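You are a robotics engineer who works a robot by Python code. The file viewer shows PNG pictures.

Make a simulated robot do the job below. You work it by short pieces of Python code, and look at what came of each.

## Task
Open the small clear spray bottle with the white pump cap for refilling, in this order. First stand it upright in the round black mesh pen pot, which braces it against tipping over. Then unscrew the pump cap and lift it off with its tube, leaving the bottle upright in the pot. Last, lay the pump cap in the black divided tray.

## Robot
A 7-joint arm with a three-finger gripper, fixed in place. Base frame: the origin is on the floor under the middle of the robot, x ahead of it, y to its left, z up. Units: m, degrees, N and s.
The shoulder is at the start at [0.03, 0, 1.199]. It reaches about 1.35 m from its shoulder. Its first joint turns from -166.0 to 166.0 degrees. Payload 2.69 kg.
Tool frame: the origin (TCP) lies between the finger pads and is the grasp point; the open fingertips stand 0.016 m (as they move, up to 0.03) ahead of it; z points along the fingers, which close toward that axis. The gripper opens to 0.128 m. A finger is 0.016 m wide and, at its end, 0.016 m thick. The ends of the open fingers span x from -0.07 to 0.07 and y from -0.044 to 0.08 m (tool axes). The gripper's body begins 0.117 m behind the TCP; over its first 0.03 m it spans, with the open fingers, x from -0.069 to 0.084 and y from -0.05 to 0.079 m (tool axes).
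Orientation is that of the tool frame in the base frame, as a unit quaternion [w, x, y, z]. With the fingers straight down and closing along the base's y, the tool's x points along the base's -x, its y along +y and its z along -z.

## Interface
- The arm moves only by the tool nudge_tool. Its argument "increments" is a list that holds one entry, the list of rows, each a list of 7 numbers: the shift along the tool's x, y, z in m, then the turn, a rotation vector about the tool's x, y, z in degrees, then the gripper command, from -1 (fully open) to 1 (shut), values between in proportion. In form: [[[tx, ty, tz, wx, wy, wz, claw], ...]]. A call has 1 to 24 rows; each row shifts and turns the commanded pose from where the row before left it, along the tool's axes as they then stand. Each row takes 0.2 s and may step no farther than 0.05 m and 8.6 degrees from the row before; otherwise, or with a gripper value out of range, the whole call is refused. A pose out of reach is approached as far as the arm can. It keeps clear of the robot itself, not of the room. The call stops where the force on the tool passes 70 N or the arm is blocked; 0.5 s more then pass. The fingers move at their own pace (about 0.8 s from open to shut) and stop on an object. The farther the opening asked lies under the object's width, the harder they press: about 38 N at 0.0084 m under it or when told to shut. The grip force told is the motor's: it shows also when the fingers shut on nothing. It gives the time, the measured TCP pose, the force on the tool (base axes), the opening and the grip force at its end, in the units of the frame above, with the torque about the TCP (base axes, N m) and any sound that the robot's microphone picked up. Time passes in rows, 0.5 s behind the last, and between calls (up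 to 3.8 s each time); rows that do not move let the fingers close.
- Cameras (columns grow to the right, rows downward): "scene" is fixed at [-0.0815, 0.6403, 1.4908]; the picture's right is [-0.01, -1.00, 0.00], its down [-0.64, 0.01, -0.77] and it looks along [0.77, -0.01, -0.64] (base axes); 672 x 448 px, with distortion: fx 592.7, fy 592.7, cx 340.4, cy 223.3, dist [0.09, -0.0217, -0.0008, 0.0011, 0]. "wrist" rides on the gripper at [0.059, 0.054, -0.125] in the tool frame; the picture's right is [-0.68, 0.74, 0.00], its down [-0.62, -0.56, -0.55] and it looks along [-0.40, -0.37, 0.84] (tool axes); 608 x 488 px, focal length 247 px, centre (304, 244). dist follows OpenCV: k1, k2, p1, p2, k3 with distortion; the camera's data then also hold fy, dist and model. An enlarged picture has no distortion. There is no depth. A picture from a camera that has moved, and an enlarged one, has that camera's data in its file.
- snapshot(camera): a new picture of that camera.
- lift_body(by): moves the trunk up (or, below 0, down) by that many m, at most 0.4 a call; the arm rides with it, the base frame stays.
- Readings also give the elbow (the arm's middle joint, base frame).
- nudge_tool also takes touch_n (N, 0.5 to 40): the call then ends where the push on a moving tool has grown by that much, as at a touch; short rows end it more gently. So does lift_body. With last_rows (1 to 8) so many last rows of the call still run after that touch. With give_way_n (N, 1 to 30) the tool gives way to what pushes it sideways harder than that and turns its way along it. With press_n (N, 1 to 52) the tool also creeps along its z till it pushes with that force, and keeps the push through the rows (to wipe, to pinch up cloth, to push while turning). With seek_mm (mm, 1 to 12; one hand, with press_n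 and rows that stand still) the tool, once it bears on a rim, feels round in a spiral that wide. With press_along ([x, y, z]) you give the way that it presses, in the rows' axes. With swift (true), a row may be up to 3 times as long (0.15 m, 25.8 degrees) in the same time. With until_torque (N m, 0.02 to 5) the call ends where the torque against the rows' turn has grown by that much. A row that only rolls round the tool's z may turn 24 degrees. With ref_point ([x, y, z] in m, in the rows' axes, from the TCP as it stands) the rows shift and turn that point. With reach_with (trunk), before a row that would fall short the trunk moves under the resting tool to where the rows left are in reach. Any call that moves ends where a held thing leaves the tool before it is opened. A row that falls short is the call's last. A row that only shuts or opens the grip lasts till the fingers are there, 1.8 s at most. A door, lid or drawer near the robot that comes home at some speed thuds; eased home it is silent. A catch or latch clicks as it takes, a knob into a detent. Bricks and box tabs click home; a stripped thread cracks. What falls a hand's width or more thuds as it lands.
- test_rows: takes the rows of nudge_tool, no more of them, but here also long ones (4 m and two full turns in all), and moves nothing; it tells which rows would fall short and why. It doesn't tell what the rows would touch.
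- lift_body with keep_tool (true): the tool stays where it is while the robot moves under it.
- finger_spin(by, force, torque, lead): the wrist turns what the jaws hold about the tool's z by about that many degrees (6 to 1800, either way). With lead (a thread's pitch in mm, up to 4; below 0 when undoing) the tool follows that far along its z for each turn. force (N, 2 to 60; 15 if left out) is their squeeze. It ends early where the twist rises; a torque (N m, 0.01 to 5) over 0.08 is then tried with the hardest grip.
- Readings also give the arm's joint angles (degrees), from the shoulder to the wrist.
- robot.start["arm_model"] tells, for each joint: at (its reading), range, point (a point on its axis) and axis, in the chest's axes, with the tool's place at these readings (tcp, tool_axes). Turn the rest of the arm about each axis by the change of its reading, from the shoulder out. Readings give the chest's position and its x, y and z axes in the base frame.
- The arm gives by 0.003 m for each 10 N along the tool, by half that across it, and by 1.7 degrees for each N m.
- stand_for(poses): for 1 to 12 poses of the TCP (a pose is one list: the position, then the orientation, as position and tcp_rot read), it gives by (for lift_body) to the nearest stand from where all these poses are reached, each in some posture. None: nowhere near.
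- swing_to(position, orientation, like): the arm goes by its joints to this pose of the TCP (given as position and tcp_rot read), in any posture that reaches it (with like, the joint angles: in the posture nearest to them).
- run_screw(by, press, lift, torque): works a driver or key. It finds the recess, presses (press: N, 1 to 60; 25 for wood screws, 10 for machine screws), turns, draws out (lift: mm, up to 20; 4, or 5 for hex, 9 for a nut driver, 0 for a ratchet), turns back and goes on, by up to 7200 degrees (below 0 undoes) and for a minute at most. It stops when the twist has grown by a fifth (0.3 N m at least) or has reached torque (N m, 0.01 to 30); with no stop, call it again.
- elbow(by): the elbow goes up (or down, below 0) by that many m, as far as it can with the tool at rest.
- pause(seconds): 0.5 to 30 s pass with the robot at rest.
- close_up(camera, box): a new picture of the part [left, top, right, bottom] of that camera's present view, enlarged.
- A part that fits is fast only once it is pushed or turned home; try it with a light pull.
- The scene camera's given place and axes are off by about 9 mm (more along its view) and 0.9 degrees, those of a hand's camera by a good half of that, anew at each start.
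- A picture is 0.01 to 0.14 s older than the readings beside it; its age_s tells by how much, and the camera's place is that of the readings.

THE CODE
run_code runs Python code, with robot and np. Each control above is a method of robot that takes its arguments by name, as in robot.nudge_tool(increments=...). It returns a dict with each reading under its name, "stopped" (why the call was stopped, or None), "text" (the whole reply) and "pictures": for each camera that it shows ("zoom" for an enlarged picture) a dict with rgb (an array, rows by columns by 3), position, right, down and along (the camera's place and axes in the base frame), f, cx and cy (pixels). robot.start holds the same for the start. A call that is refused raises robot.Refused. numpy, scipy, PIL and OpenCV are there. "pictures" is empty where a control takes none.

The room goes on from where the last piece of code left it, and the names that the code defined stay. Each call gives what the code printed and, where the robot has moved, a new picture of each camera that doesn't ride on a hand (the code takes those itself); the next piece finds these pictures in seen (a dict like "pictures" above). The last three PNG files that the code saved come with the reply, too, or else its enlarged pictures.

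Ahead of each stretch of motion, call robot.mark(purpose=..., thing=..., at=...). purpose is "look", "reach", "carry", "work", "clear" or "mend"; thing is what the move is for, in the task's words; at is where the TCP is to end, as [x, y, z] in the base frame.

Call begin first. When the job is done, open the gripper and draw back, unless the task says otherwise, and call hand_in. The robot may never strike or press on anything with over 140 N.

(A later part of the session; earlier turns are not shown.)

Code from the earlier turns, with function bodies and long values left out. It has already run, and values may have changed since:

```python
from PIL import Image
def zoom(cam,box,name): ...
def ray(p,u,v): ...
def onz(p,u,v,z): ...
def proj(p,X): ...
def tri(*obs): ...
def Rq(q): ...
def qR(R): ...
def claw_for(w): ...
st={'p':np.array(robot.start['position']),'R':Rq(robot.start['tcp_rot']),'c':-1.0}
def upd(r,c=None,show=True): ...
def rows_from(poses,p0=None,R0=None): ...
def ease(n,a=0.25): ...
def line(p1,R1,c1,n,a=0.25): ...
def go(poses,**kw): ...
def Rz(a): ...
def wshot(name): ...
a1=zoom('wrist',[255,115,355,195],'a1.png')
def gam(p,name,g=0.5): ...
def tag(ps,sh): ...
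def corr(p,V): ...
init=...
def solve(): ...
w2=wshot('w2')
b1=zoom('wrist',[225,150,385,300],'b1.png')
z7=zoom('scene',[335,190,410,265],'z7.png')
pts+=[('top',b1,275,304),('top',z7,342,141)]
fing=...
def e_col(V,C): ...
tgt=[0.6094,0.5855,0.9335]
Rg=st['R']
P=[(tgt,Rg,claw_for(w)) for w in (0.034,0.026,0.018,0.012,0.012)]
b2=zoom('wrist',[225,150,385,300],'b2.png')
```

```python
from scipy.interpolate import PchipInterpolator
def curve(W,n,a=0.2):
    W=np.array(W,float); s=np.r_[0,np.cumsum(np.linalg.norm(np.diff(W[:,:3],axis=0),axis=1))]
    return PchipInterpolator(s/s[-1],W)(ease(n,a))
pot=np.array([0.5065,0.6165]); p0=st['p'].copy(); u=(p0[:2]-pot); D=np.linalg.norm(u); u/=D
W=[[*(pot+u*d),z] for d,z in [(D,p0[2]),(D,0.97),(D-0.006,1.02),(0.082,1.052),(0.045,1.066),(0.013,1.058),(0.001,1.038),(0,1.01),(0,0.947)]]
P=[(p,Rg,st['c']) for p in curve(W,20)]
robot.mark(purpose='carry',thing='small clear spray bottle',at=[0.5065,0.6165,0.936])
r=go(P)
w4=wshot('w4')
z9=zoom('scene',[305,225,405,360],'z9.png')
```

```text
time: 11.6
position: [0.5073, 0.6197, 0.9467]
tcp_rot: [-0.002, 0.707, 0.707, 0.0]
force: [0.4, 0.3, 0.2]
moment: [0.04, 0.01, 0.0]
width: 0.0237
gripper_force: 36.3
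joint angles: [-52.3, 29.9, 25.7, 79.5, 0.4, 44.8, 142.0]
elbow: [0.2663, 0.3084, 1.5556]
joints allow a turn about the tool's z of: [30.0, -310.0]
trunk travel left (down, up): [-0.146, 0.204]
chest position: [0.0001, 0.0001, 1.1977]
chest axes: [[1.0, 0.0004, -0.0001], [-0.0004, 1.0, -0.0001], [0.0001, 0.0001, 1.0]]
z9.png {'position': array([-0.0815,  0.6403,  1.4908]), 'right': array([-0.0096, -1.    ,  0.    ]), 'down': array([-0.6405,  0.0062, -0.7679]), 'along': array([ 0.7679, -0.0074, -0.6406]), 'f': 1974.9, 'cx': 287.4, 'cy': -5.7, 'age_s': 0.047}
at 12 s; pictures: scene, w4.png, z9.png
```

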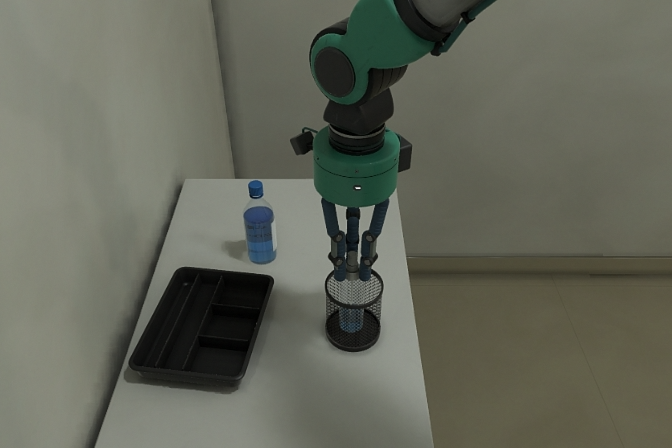

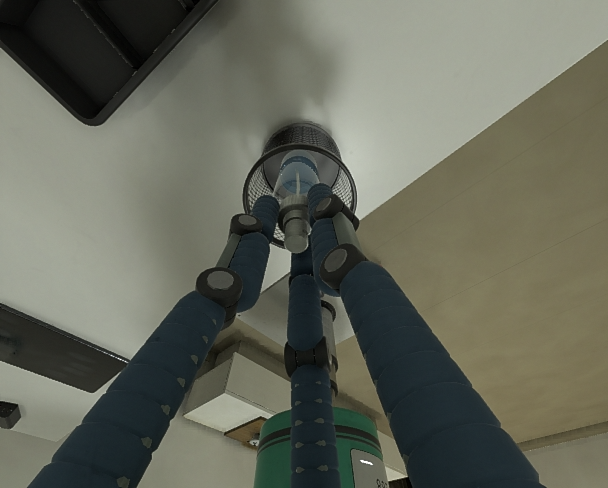

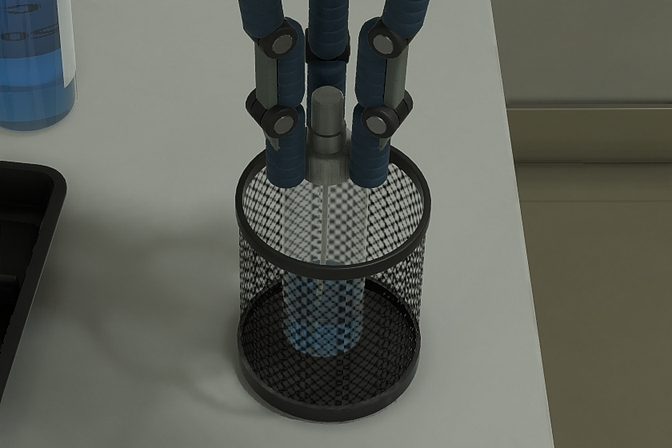

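```python
p0=st['p'].copy(); Rc=st['R']
zs=[0.9435,0.941,0.939,0.9375,0.936,0.9345,0.933,0.9315,0.930]
P=[([p0[0]-0.0005*min(1,(i+1)/2),p0[1]-0.002*min(1,(i+1)/2),z],Rc,st['c']) for i,z in enumerate(zs)]
r=go(P,touch_n=3)
w5=wshot('w5')
b3=zoom('wrist',[225,110,385,270],'b3.png')
z10=zoom('scene',[305,235,405,360],'z10.png')
```

```text
time: 13.3
position: [0.5073, 0.6165, 0.9375]
tcp_rot: [-0.002, 0.707, 0.707, 0.0]
force: [0.5, -0.3, 0.8]
moment: [-0.03, -0.02, 0.0]
width: 0.0237
gripper_force: 36.2
joint angles: [-52.2, 30.2, 26.1, 79.6, 0.4, 44.0, 142.0]
elbow: [0.2714, 0.3124, 1.5512]
joints allow a turn about the tool's z of: [30.0, -310.0]
trunk travel left (down, up): [-0.146, 0.204]
chest position: [0.0001, -0.0, 1.1977]
chest axes: [[1.0, 0.0004, -0.0001], [-0.0004, 1.0, -0.0001], [0.0001, 0.0001, 1.0]]
stopped in row 6: the force on the tool changed by as much as was asked; the commanded pose now lies on the row's line, as far along as the tool got
b3.png {'position': array([0.5602, 0.6747, 1.0621]), 'right': array([ 0.7366, -0.6763, -0.0043]), 'down': array([-0.5632, -0.617 ,  0.5497]), 'along': array([-0.3744, -0.4024, -0.8354]), 'f': 753.6, 'cx': 300.9, 'cy': 408.7, 'age_s': 0.031}
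z10.png {'position': array([-0.0815,  0.6403,  1.4908]), 'right': array([-0.0096, -1.    ,  0.    ]), 'down': array([-0.6405,  0.0062, -0.7679]), 'along': array([ 0.7679, -0.0074, -0.6406]), 'f': 2133.8, 'cx': 283.6, 'cy': -42.2, 'age_s': 0.105}
at 13 s; pictures: scene, w5.png, b3.png, z10.png
```

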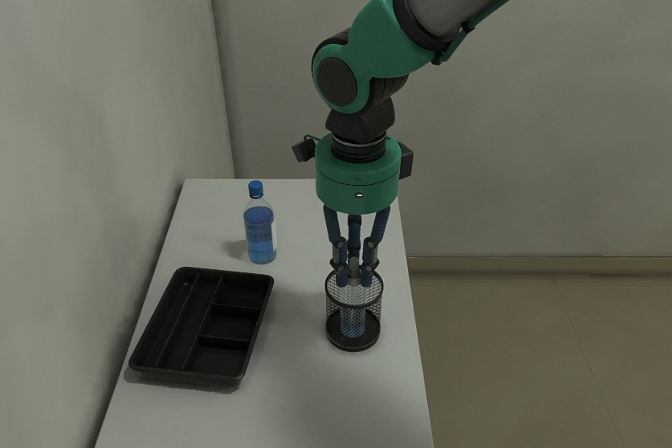

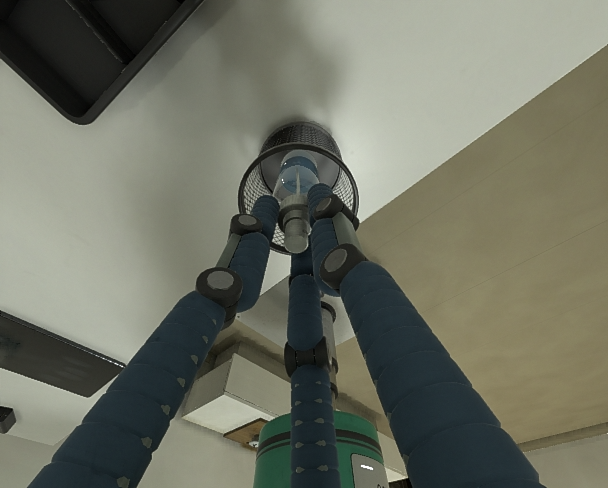

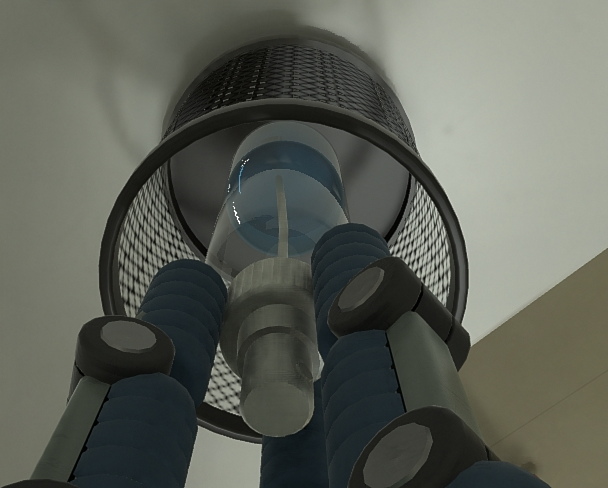

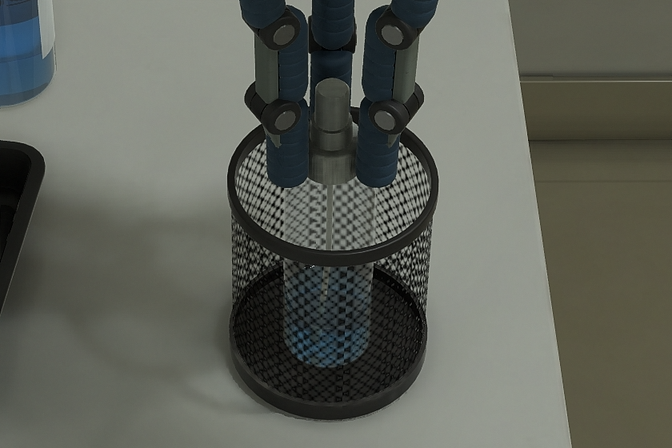

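```python
robot.mark(purpose='work',thing='white pump cap',at=[float(x) for x in st['p']])
c=1.0
rows=[[0,0,0,0,0,0,c]]*6+[[0,0,0,0,0,-a,c] for a in (3,5,7,9,12,12,12)]
r=robot.nudge_tool(increments=[rows],press_n=25); upd(r,c)
w6=wshot('w6')
b4=zoom('wrist',[225,110,385,270],'b4.png')
z11=zoom('scene',[305,235,405,360],'z11.png')
```

```text
time: 17.0
position: [0.5087, 0.619, 0.9366]
tcp_rot: [0.0, 0.263, 0.965, 0.006]
force: [-0.8, 0.8, 25.0]
moment: [0.06, 0.09, -0.06]
width: 0.0237
gripper_force: 36.4
joint angles: [-52.2, 30.3, 26.4, 79.2, 0.5, 43.6, 82.3]
elbow: [0.2711, 0.3134, 1.5519]
joints allow a turn about the tool's z of: [90.0, -250.0]
trunk travel left (down, up): [-0.146, 0.204]
chest position: [-0.0009, -0.0005, 1.1981]
chest axes: [[1.0, 0.0004, 0.0005], [-0.0004, 1.0, 0.0006], [-0.0005, -0.0006, 1.0]]
b4.png {'position': array([0.4833, 0.694 , 1.0624]), 'right': array([0.9561, 0.293 , 0.0038]), 'down': array([ 0.2445, -0.8049,  0.5408]), 'along': array([ 0.1615, -0.5162, -0.8411]), 'f': 753.6, 'cx': 300.9, 'cy': 408.7, 'age_s': 0.034}
z11.png {'position': array([-0.0815,  0.6403,  1.4908]), 'right': array([-0.0096, -1.    ,  0.    ]), 'down': array([-0.6405,  0.0062, -0.7679]), 'along': array([ 0.7679, -0.0074, -0.6406]), 'f': 2133.8, 'cx': 283.6, 'cy': -42.2, 'age_s': 0.074}
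at 17 s; pictures: scene, w6.png, b4.png, z11.png
```

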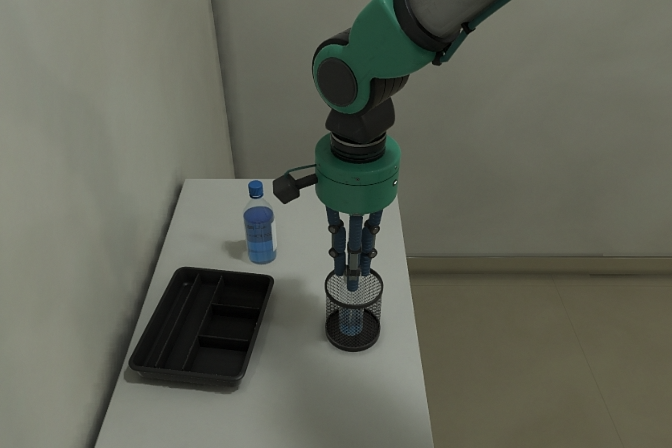

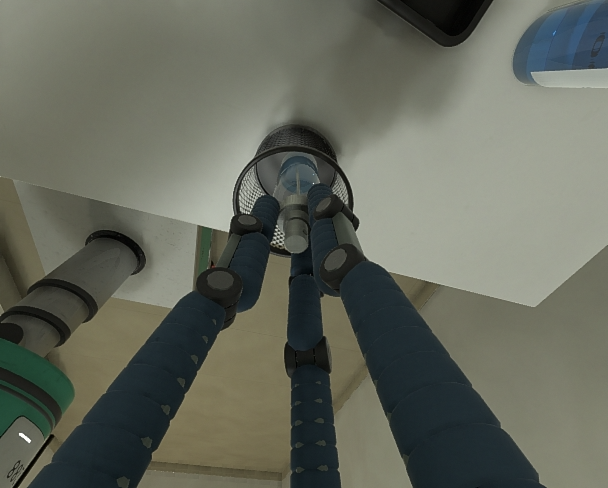

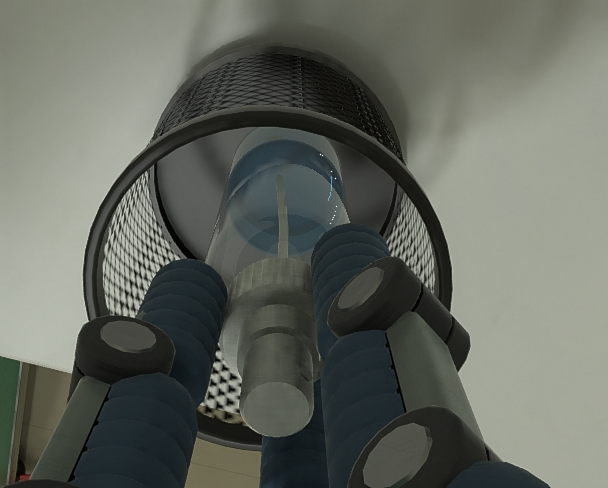

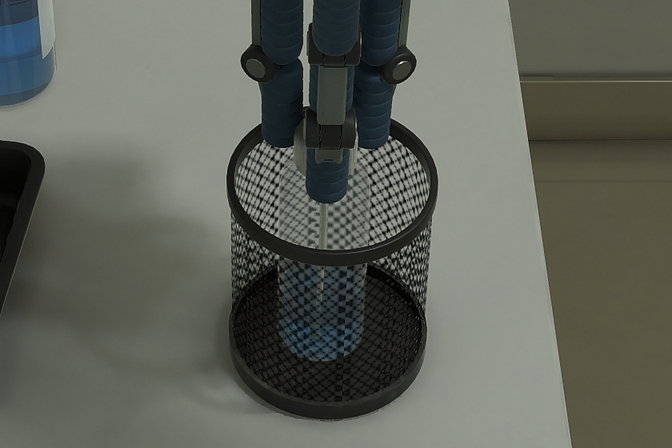

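```python
b5=zoom('wrist',[255,140,345,225],'b5.png'); gam(b5,'b5.png',0.7)
z12=zoom('scene',[320,270,385,345],'z12.png'); gam(z12,'z12.png',0.7)
def crop(p,b,s=3): return np.array(Image.fromarray(p['rgb']).crop(b).resize(((b[2]-b[0])*s,(b[3]-b[1])*s),Image.BICUBIC))
im=np.concatenate([crop(b3,(190,100,380,340)),crop(b4,(190,100,380,340))],1)
Image.fromarray((255*(im/255.)**0.7).astype(np.uint8)).save('cmp.png')
```

```text
b5.png {'position': array([0.4833, 0.694 , 1.0624]), 'right': array([0.9561, 0.293 , 0.0038]), 'down': array([ 0.2445, -0.8049,  0.5408]), 'along': array([ 0.1615, -0.5162, -0.8411]), 'f': 1418.6, 'cx': 327.0, 'cy': 597.1, 'age_s': 0.034}
z12.png {'position': array([-0.0815,  0.6403,  1.4908]), 'right': array([-0.0096, -1.    ,  0.    ]), 'down': array([-0.6405,  0.0062, -0.7679]), 'along': array([ 0.7679, -0.0074, -0.6406]), 'f': 3555.7, 'cx': 263.6, 'cy': -279.9, 'age_s': 0.074}
at 17 s; pictures: b5.png, z12.png, cmp.png
```

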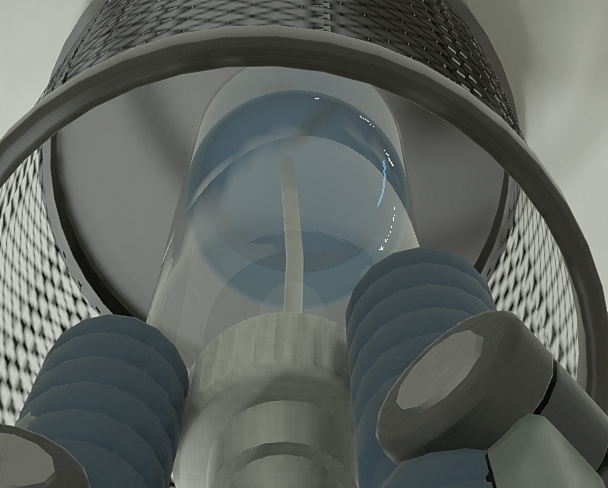

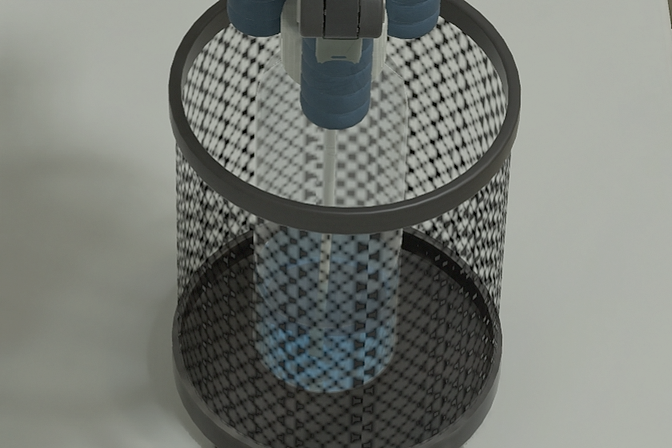

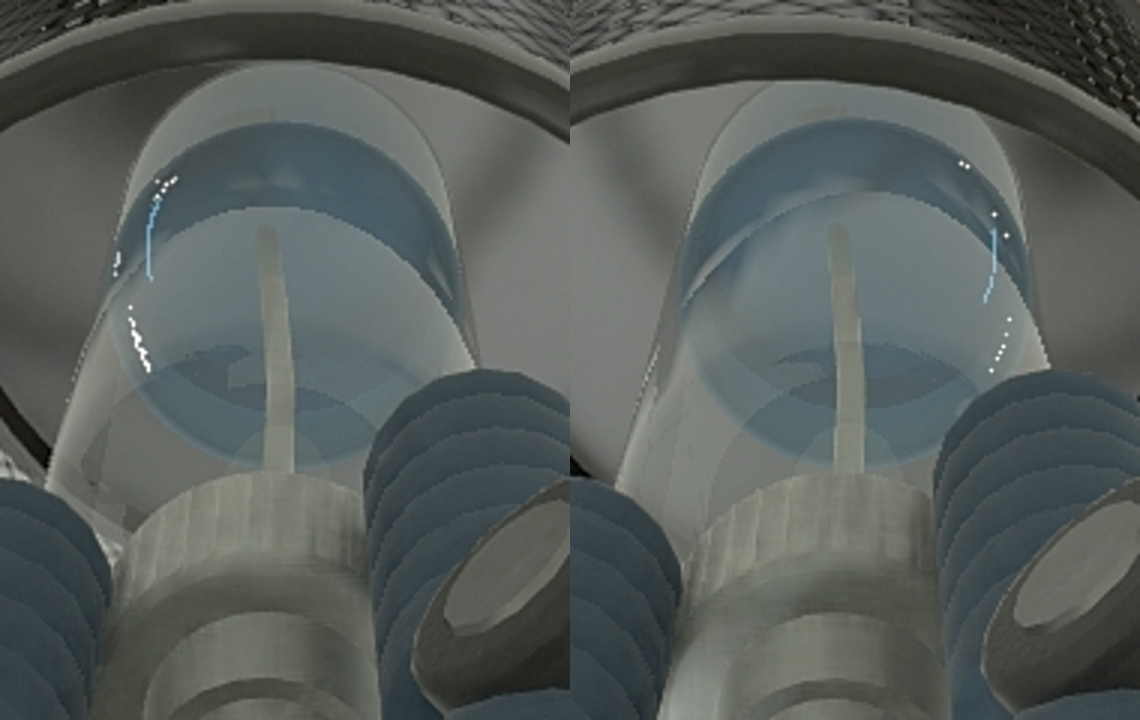

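```python
def stretch(a,lo=2,hi=98):
    a=a.astype(float); l,h=np.percentile(a,[lo,hi]); return np.clip((a-l)/(h-l)*255,0,255).astype(np.uint8)
def avgzoom(cam,box,n=6):
    L=[robot.close_up(camera=cam,box=box)['pictures']['zoom'] for _ in range(n)]
    z=dict(L[0]); z['rgb']=np.mean([l['rgb'] for l in L],0).round().astype(np.uint8); return z
b6=avgzoom('wrist',[255,140,345,225])
Image.fromarray(stretch(crop(b6,(170,50,430,320),4))).save('b6.png')
im=np.concatenate([stretch(crop(b3,(225,115,350,175),7)),stretch(crop(b4,(225,115,350,175),7)),stretch(crop(b2,(222,0,347,60),7))],0)
Image.fromarray(im).save('cmp.png')
```

```text
at 17 s; pictures: b6.png, cmp.png
```

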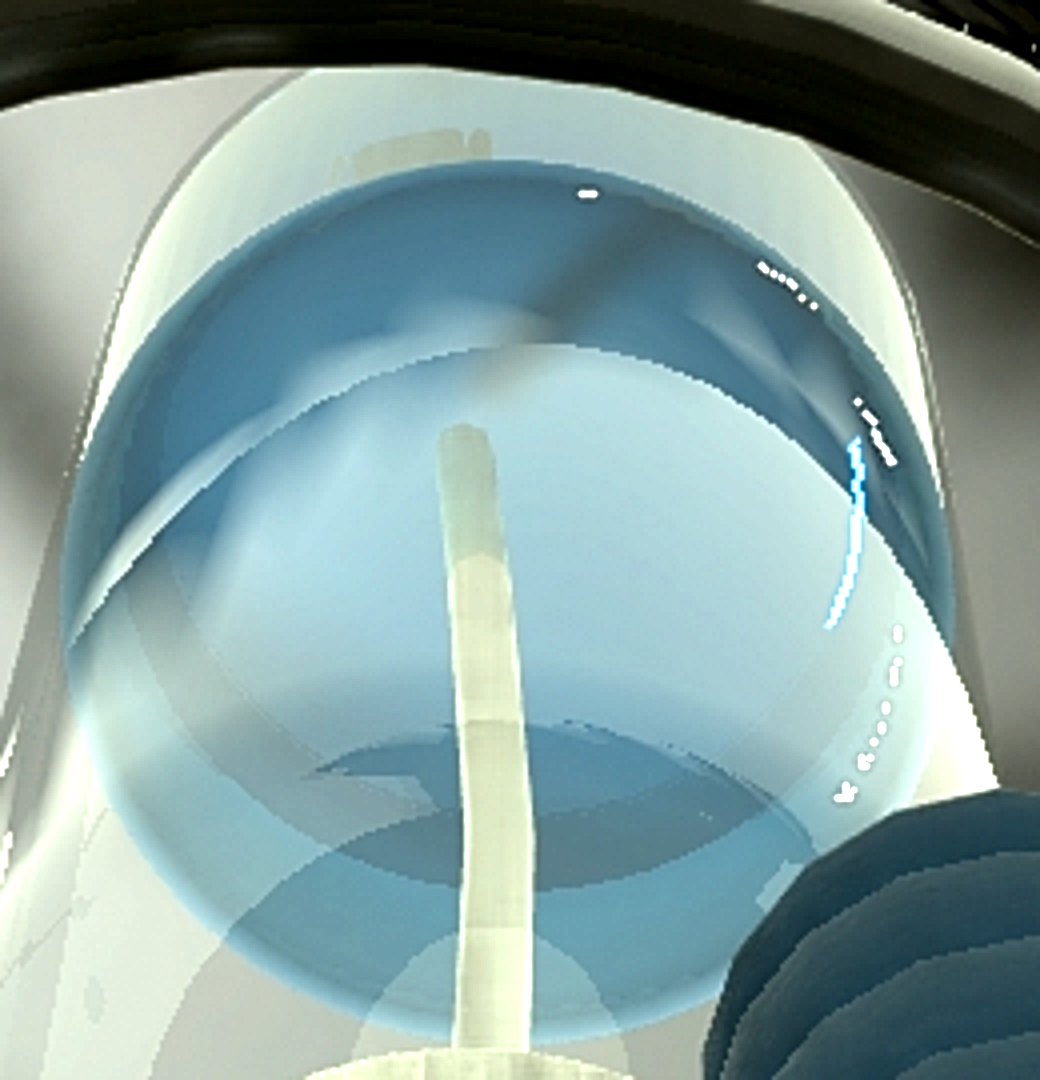

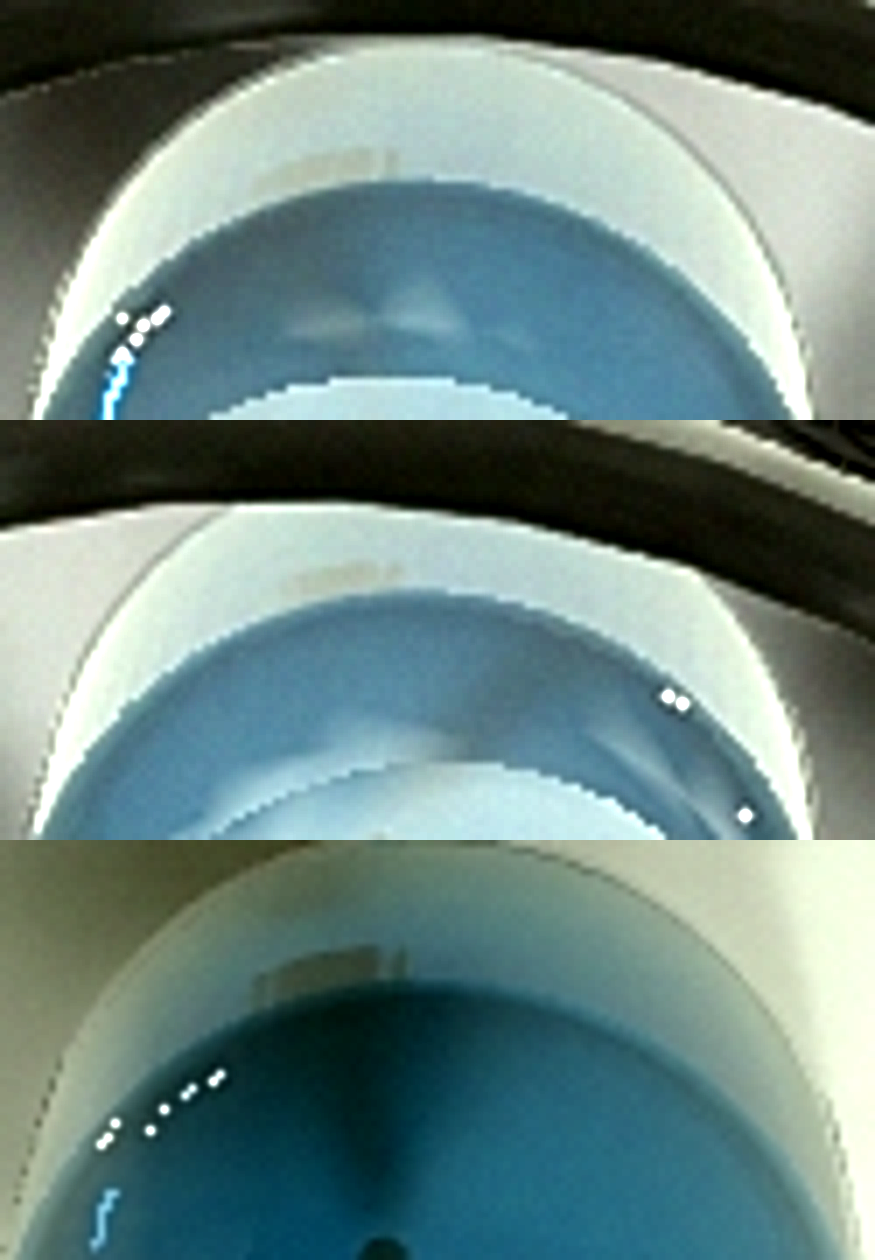

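```python
rows=[[0,0,0,0,0,-a,c] for a in (6,10,14,16,18,18,18,18,18,18,18,18,18,16,10,6)]
print(sum(r[5] for r in rows))
r=robot.nudge_tool(increments=[rows],press_n=25,until_torque=0.14); upd(r,c)
w7=wshot('w7')
b7=zoom('wrist',[225,110,385,270],'b7.png')
z13=zoom('scene',[305,235,405,360],'z13.png')
```

```text
-240
time: 22.3
position: [0.5083, 0.6188, 0.9364]
tcp_rot: [-0.005, 0.967, 0.256, 0.001]
force: [-1.1, 1.5, 24.4]
moment: [0.08, 0.18, -0.13]
width: 0.0237
gripper_force: 36.0
joint angles: [-52.2, 29.9, 27.2, 78.7, 0.4, 43.8, -157.8]
elbow: [0.2714, 0.3131, 1.5495]
joints allow a turn about the tool's z of: [330.0, -10.0]
trunk travel left (down, up): [-0.146, 0.204]
chest position: [-0.0008, -0.0004, 1.1981]
chest axes: [[1.0, 0.0004, 0.0005], [-0.0004, 1.0, 0.0005], [-0.0005, -0.0005, 1.0]]
b7.png {'position': array([0.5852, 0.5991, 1.0609]), 'right': array([-0.2231, -0.9747, -0.0099]), 'down': array([-0.8146,  0.1807,  0.5512]), 'along': array([-0.5355,  0.1311, -0.8343]), 'f': 753.6, 'cx': 300.9, 'cy': 408.7, 'age_s': 0.017}
z13.png {'position': array([-0.0815,  0.6403,  1.4908]), 'right': array([-0.0096, -1.    ,  0.    ]), 'down': array([-0.6405,  0.0062, -0.7679]), 'along': array([ 0.7679, -0.0074, -0.6406]), 'f': 2133.8, 'cx': 283.6, 'cy': -42.2, 'age_s': 0.057}
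at 22 s; pictures: scene, w7.png, b7.png, z13.png
```

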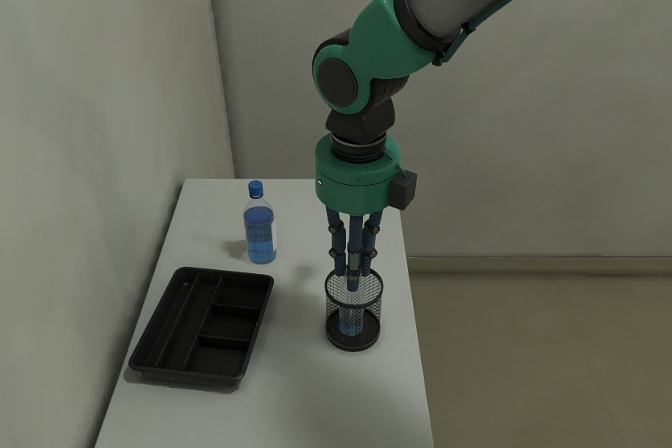

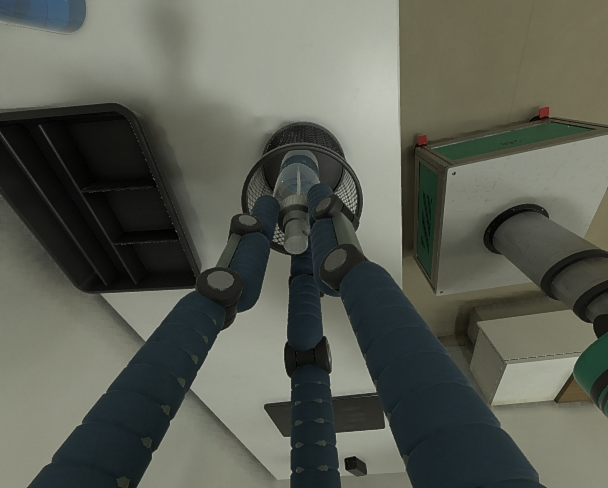

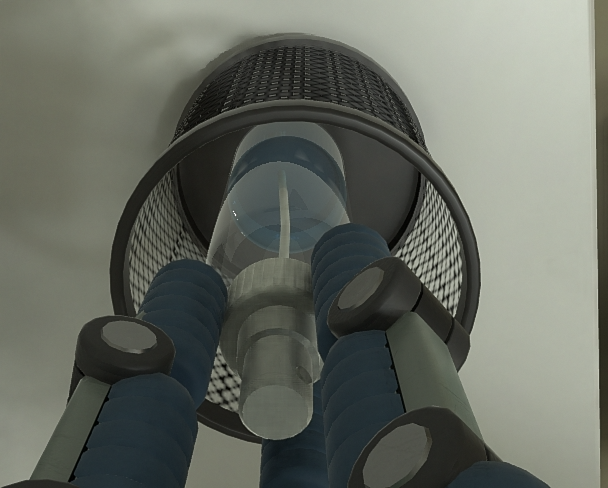

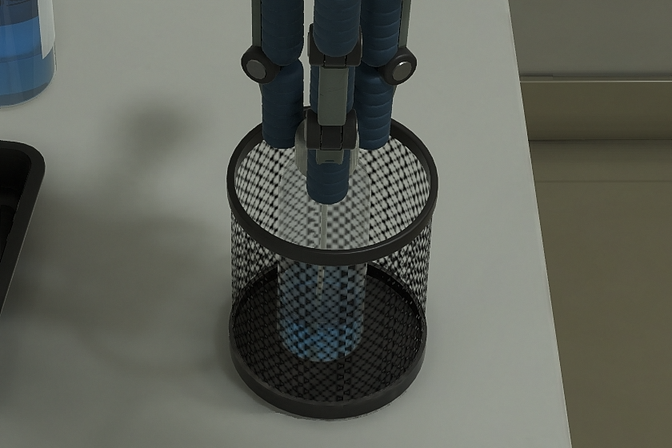

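```python
im=np.concatenate([crop(b,(190,100,380,450)) for b in (b3,b4,b7)],1)
Image.fromarray((255*(im/255.)**0.7).astype(np.uint8)).save('cmp.png')
b8=avgzoom('wrist',[255,140,345,225])
Image.fromarray(np.concatenate([stretch(crop(b,(130,50,450,420),3)) for b in (b6,b8)],1)).save('b8.png')
z14=avgzoom('scene',[320,270,385,345])
im=np.concatenate([crop(z,(160,0,530,448),2) for z in (z12,z14)],1)
Image.fromarray((255*(im/255.)**0.7).astype(np.uint8)).save('cmp2.png')
```

```text
at 22 s; pictures: cmp.png, b8.png, cmp2.png
```

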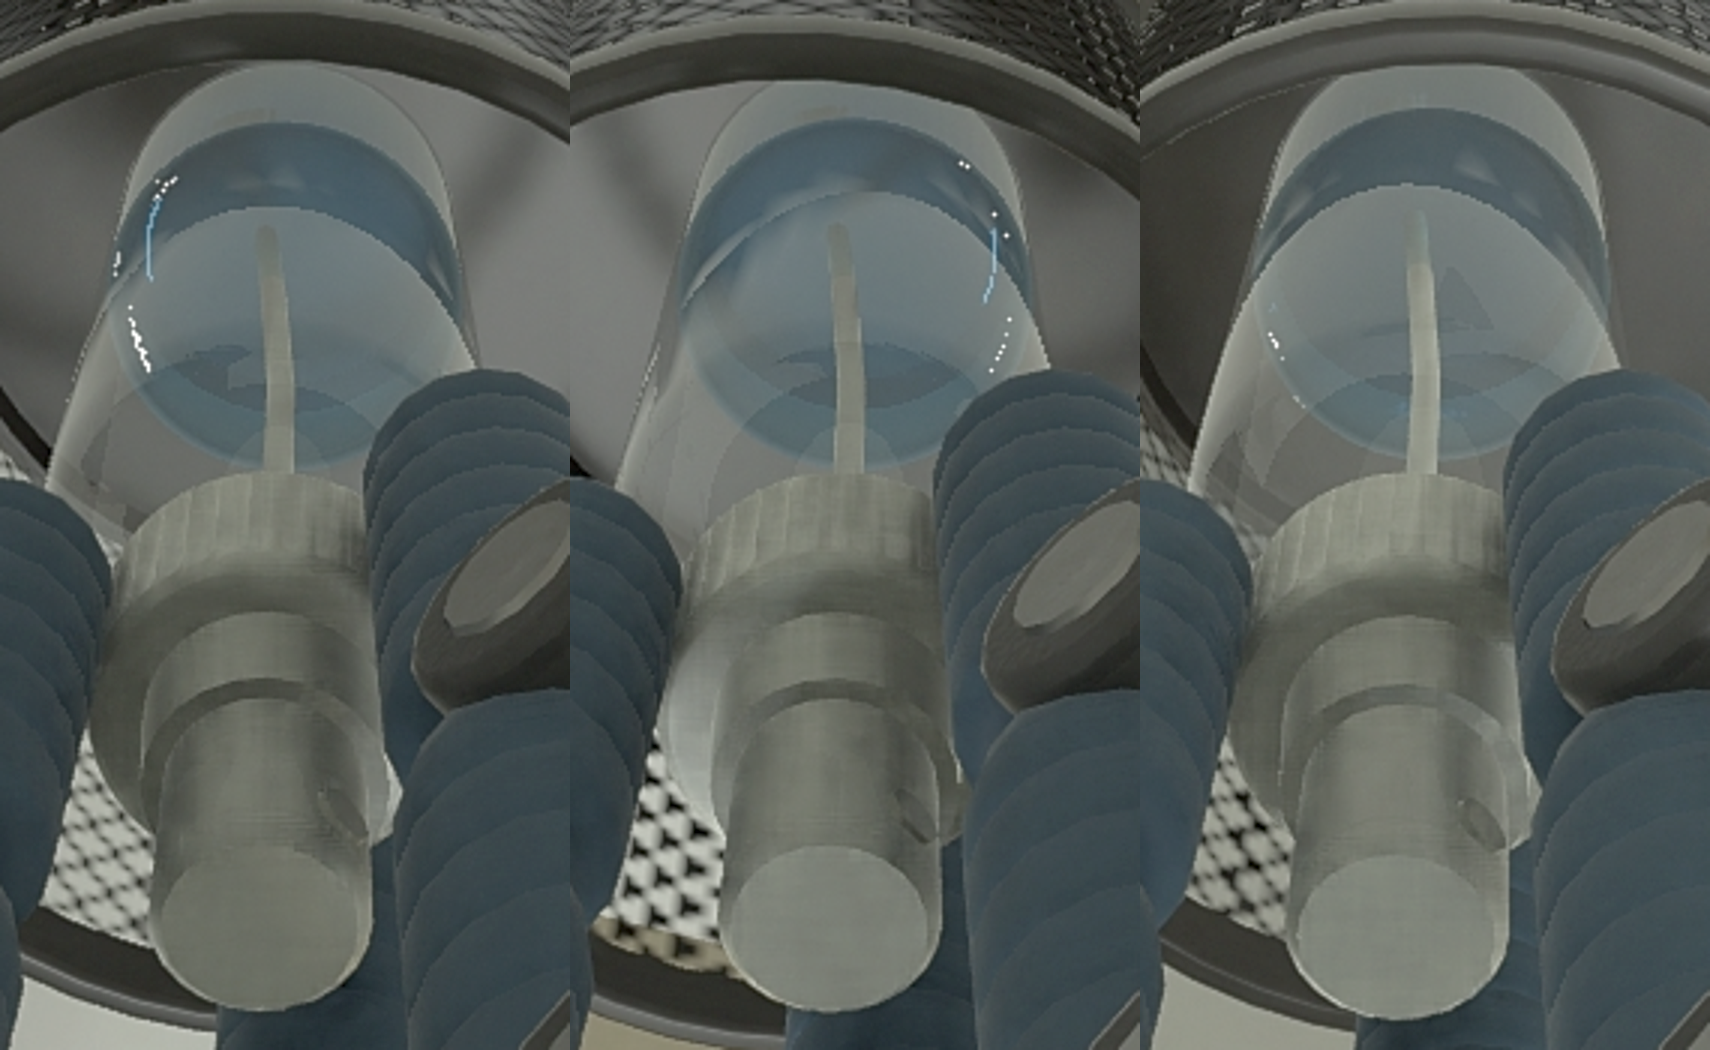

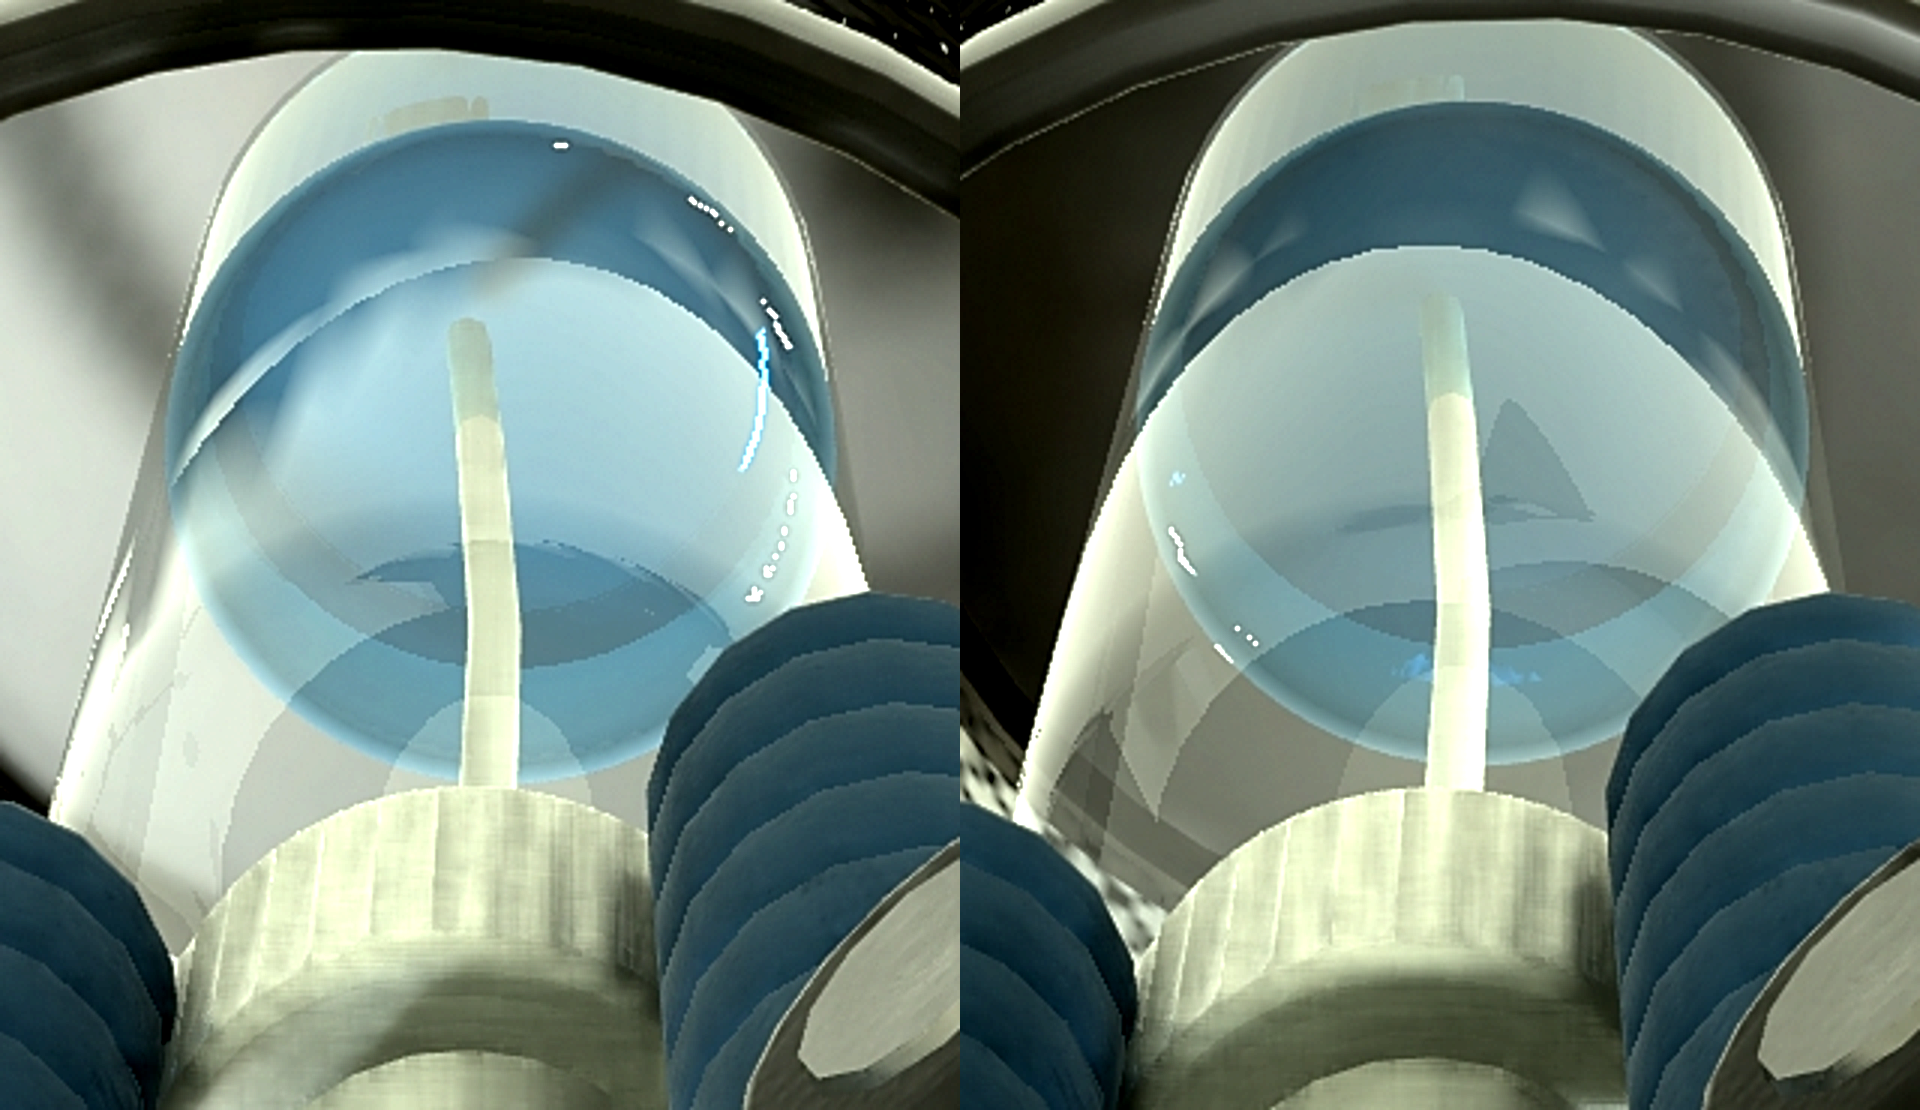

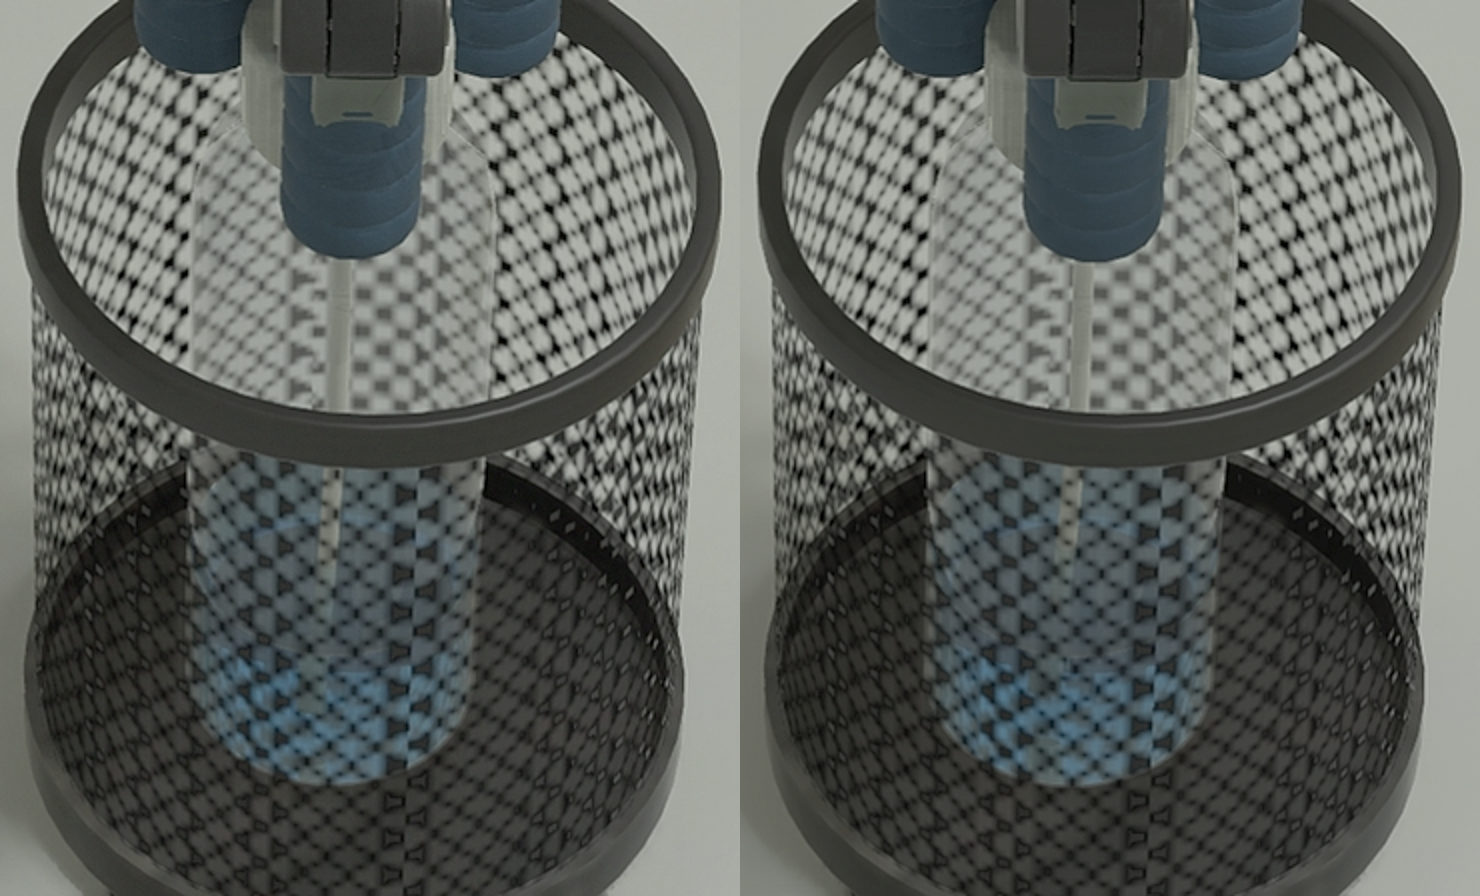

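```python
robot.mark(purpose='work',thing='white pump cap',at=[0.508,0.619,0.9375])
r=robot.nudge_tool(increments=[[[0,0,0,0,0,0,1.0]]*4],press_n=1); upd(r,1.0)
z15=avgzoom('scene',[320,270,385,345],3)
im=np.concatenate([crop(z,(160,0,530,448),2) for z in (z14,z15)],1)
Image.fromarray((255*(im/255.)**0.7).astype(np.uint8)).save('cmp2.png')
print(st['R'].apply([0,0,1]))
```

```text
time: 23.3
position: [0.5057, 0.6179, 0.9375]
tcp_rot: [-0.001, 0.966, 0.259, 0.002]
force: [0.4, 0.0, 0.7]
mean force: [0.24, 0.95, 7.25]
moment: [0.06, -0.03, -0.02]
width: 0.0237
gripper_force: 35.7
joint angles: [-52.3, 29.6, 27.3, 79.0, 0.0, 44.0, -157.7]
elbow: [0.2711, 0.3097, 1.5505]
joints allow a turn about the tool's z of: [330.0, -10.0]
trunk travel left (down, up): [-0.146, 0.204]
chest position: [-0.0002, -0.0006, 1.1992]
chest axes: [[1.0, 0.0004, -0.0001], [-0.0004, 1.0, -0.0002], [0.0001, 0.0002, 1.0]]
[ 0.0033  0.003  -1.    ]
at 23 s; pictures: scene, cmp2.png
```

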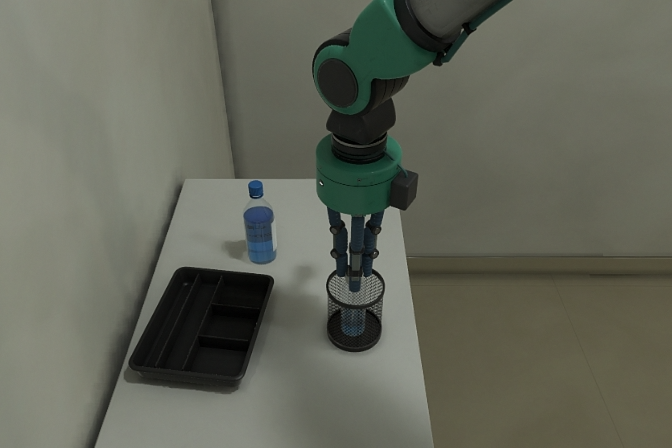

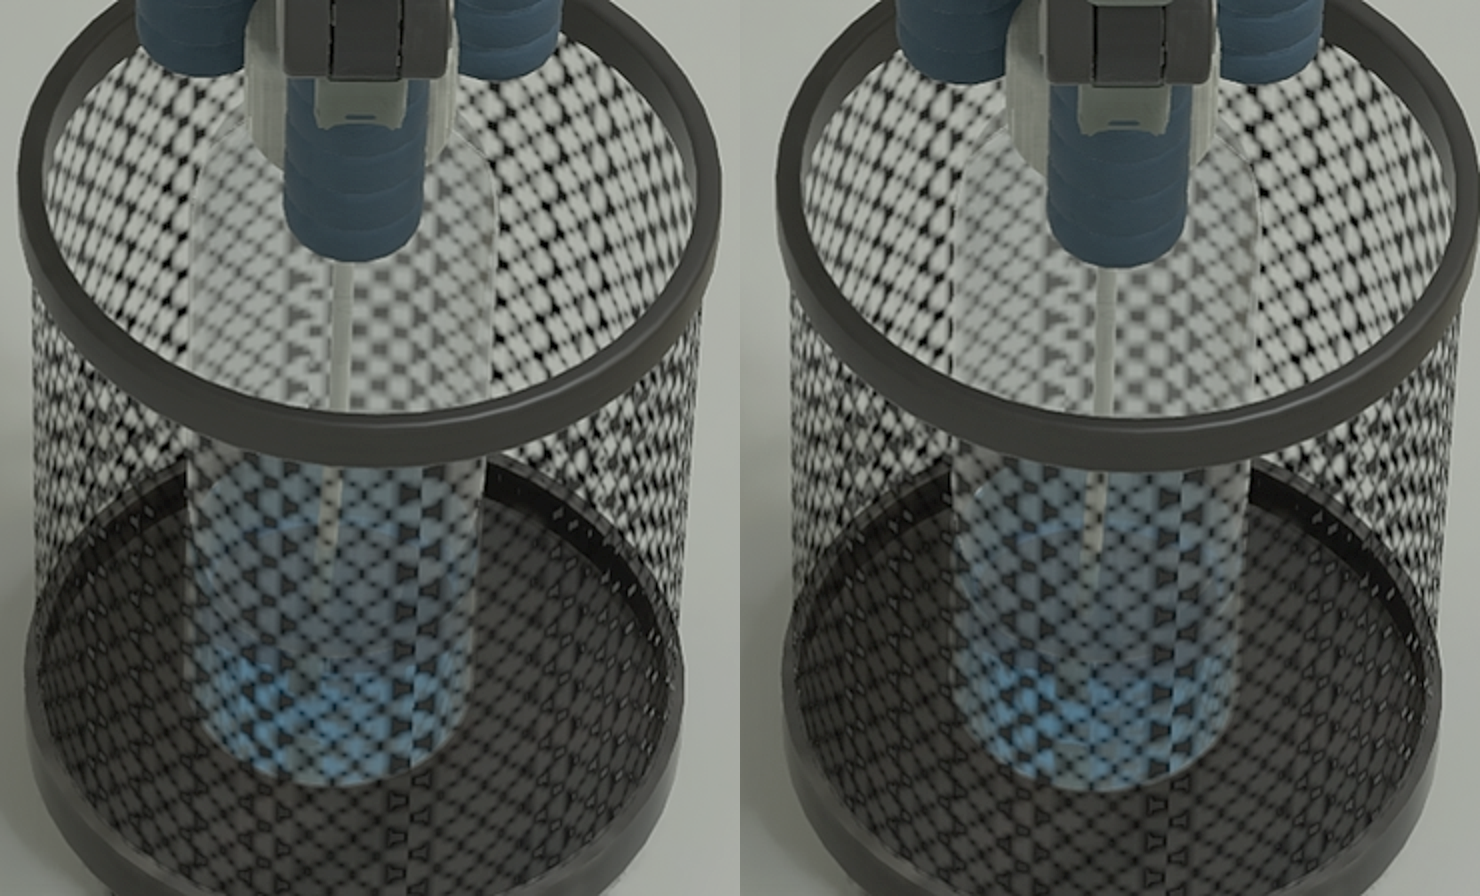

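```python
b9=avgzoom('wrist',[225,110,385,270],3)
im=np.concatenate([crop(b,(190,100,380,450)) for b in (b3,b7,b9)],1)
Image.fromarray((255*(im/255.)**0.7).astype(np.uint8)).save('cmp.png')
```

```text
at 23 s; pictures: cmp.png
```

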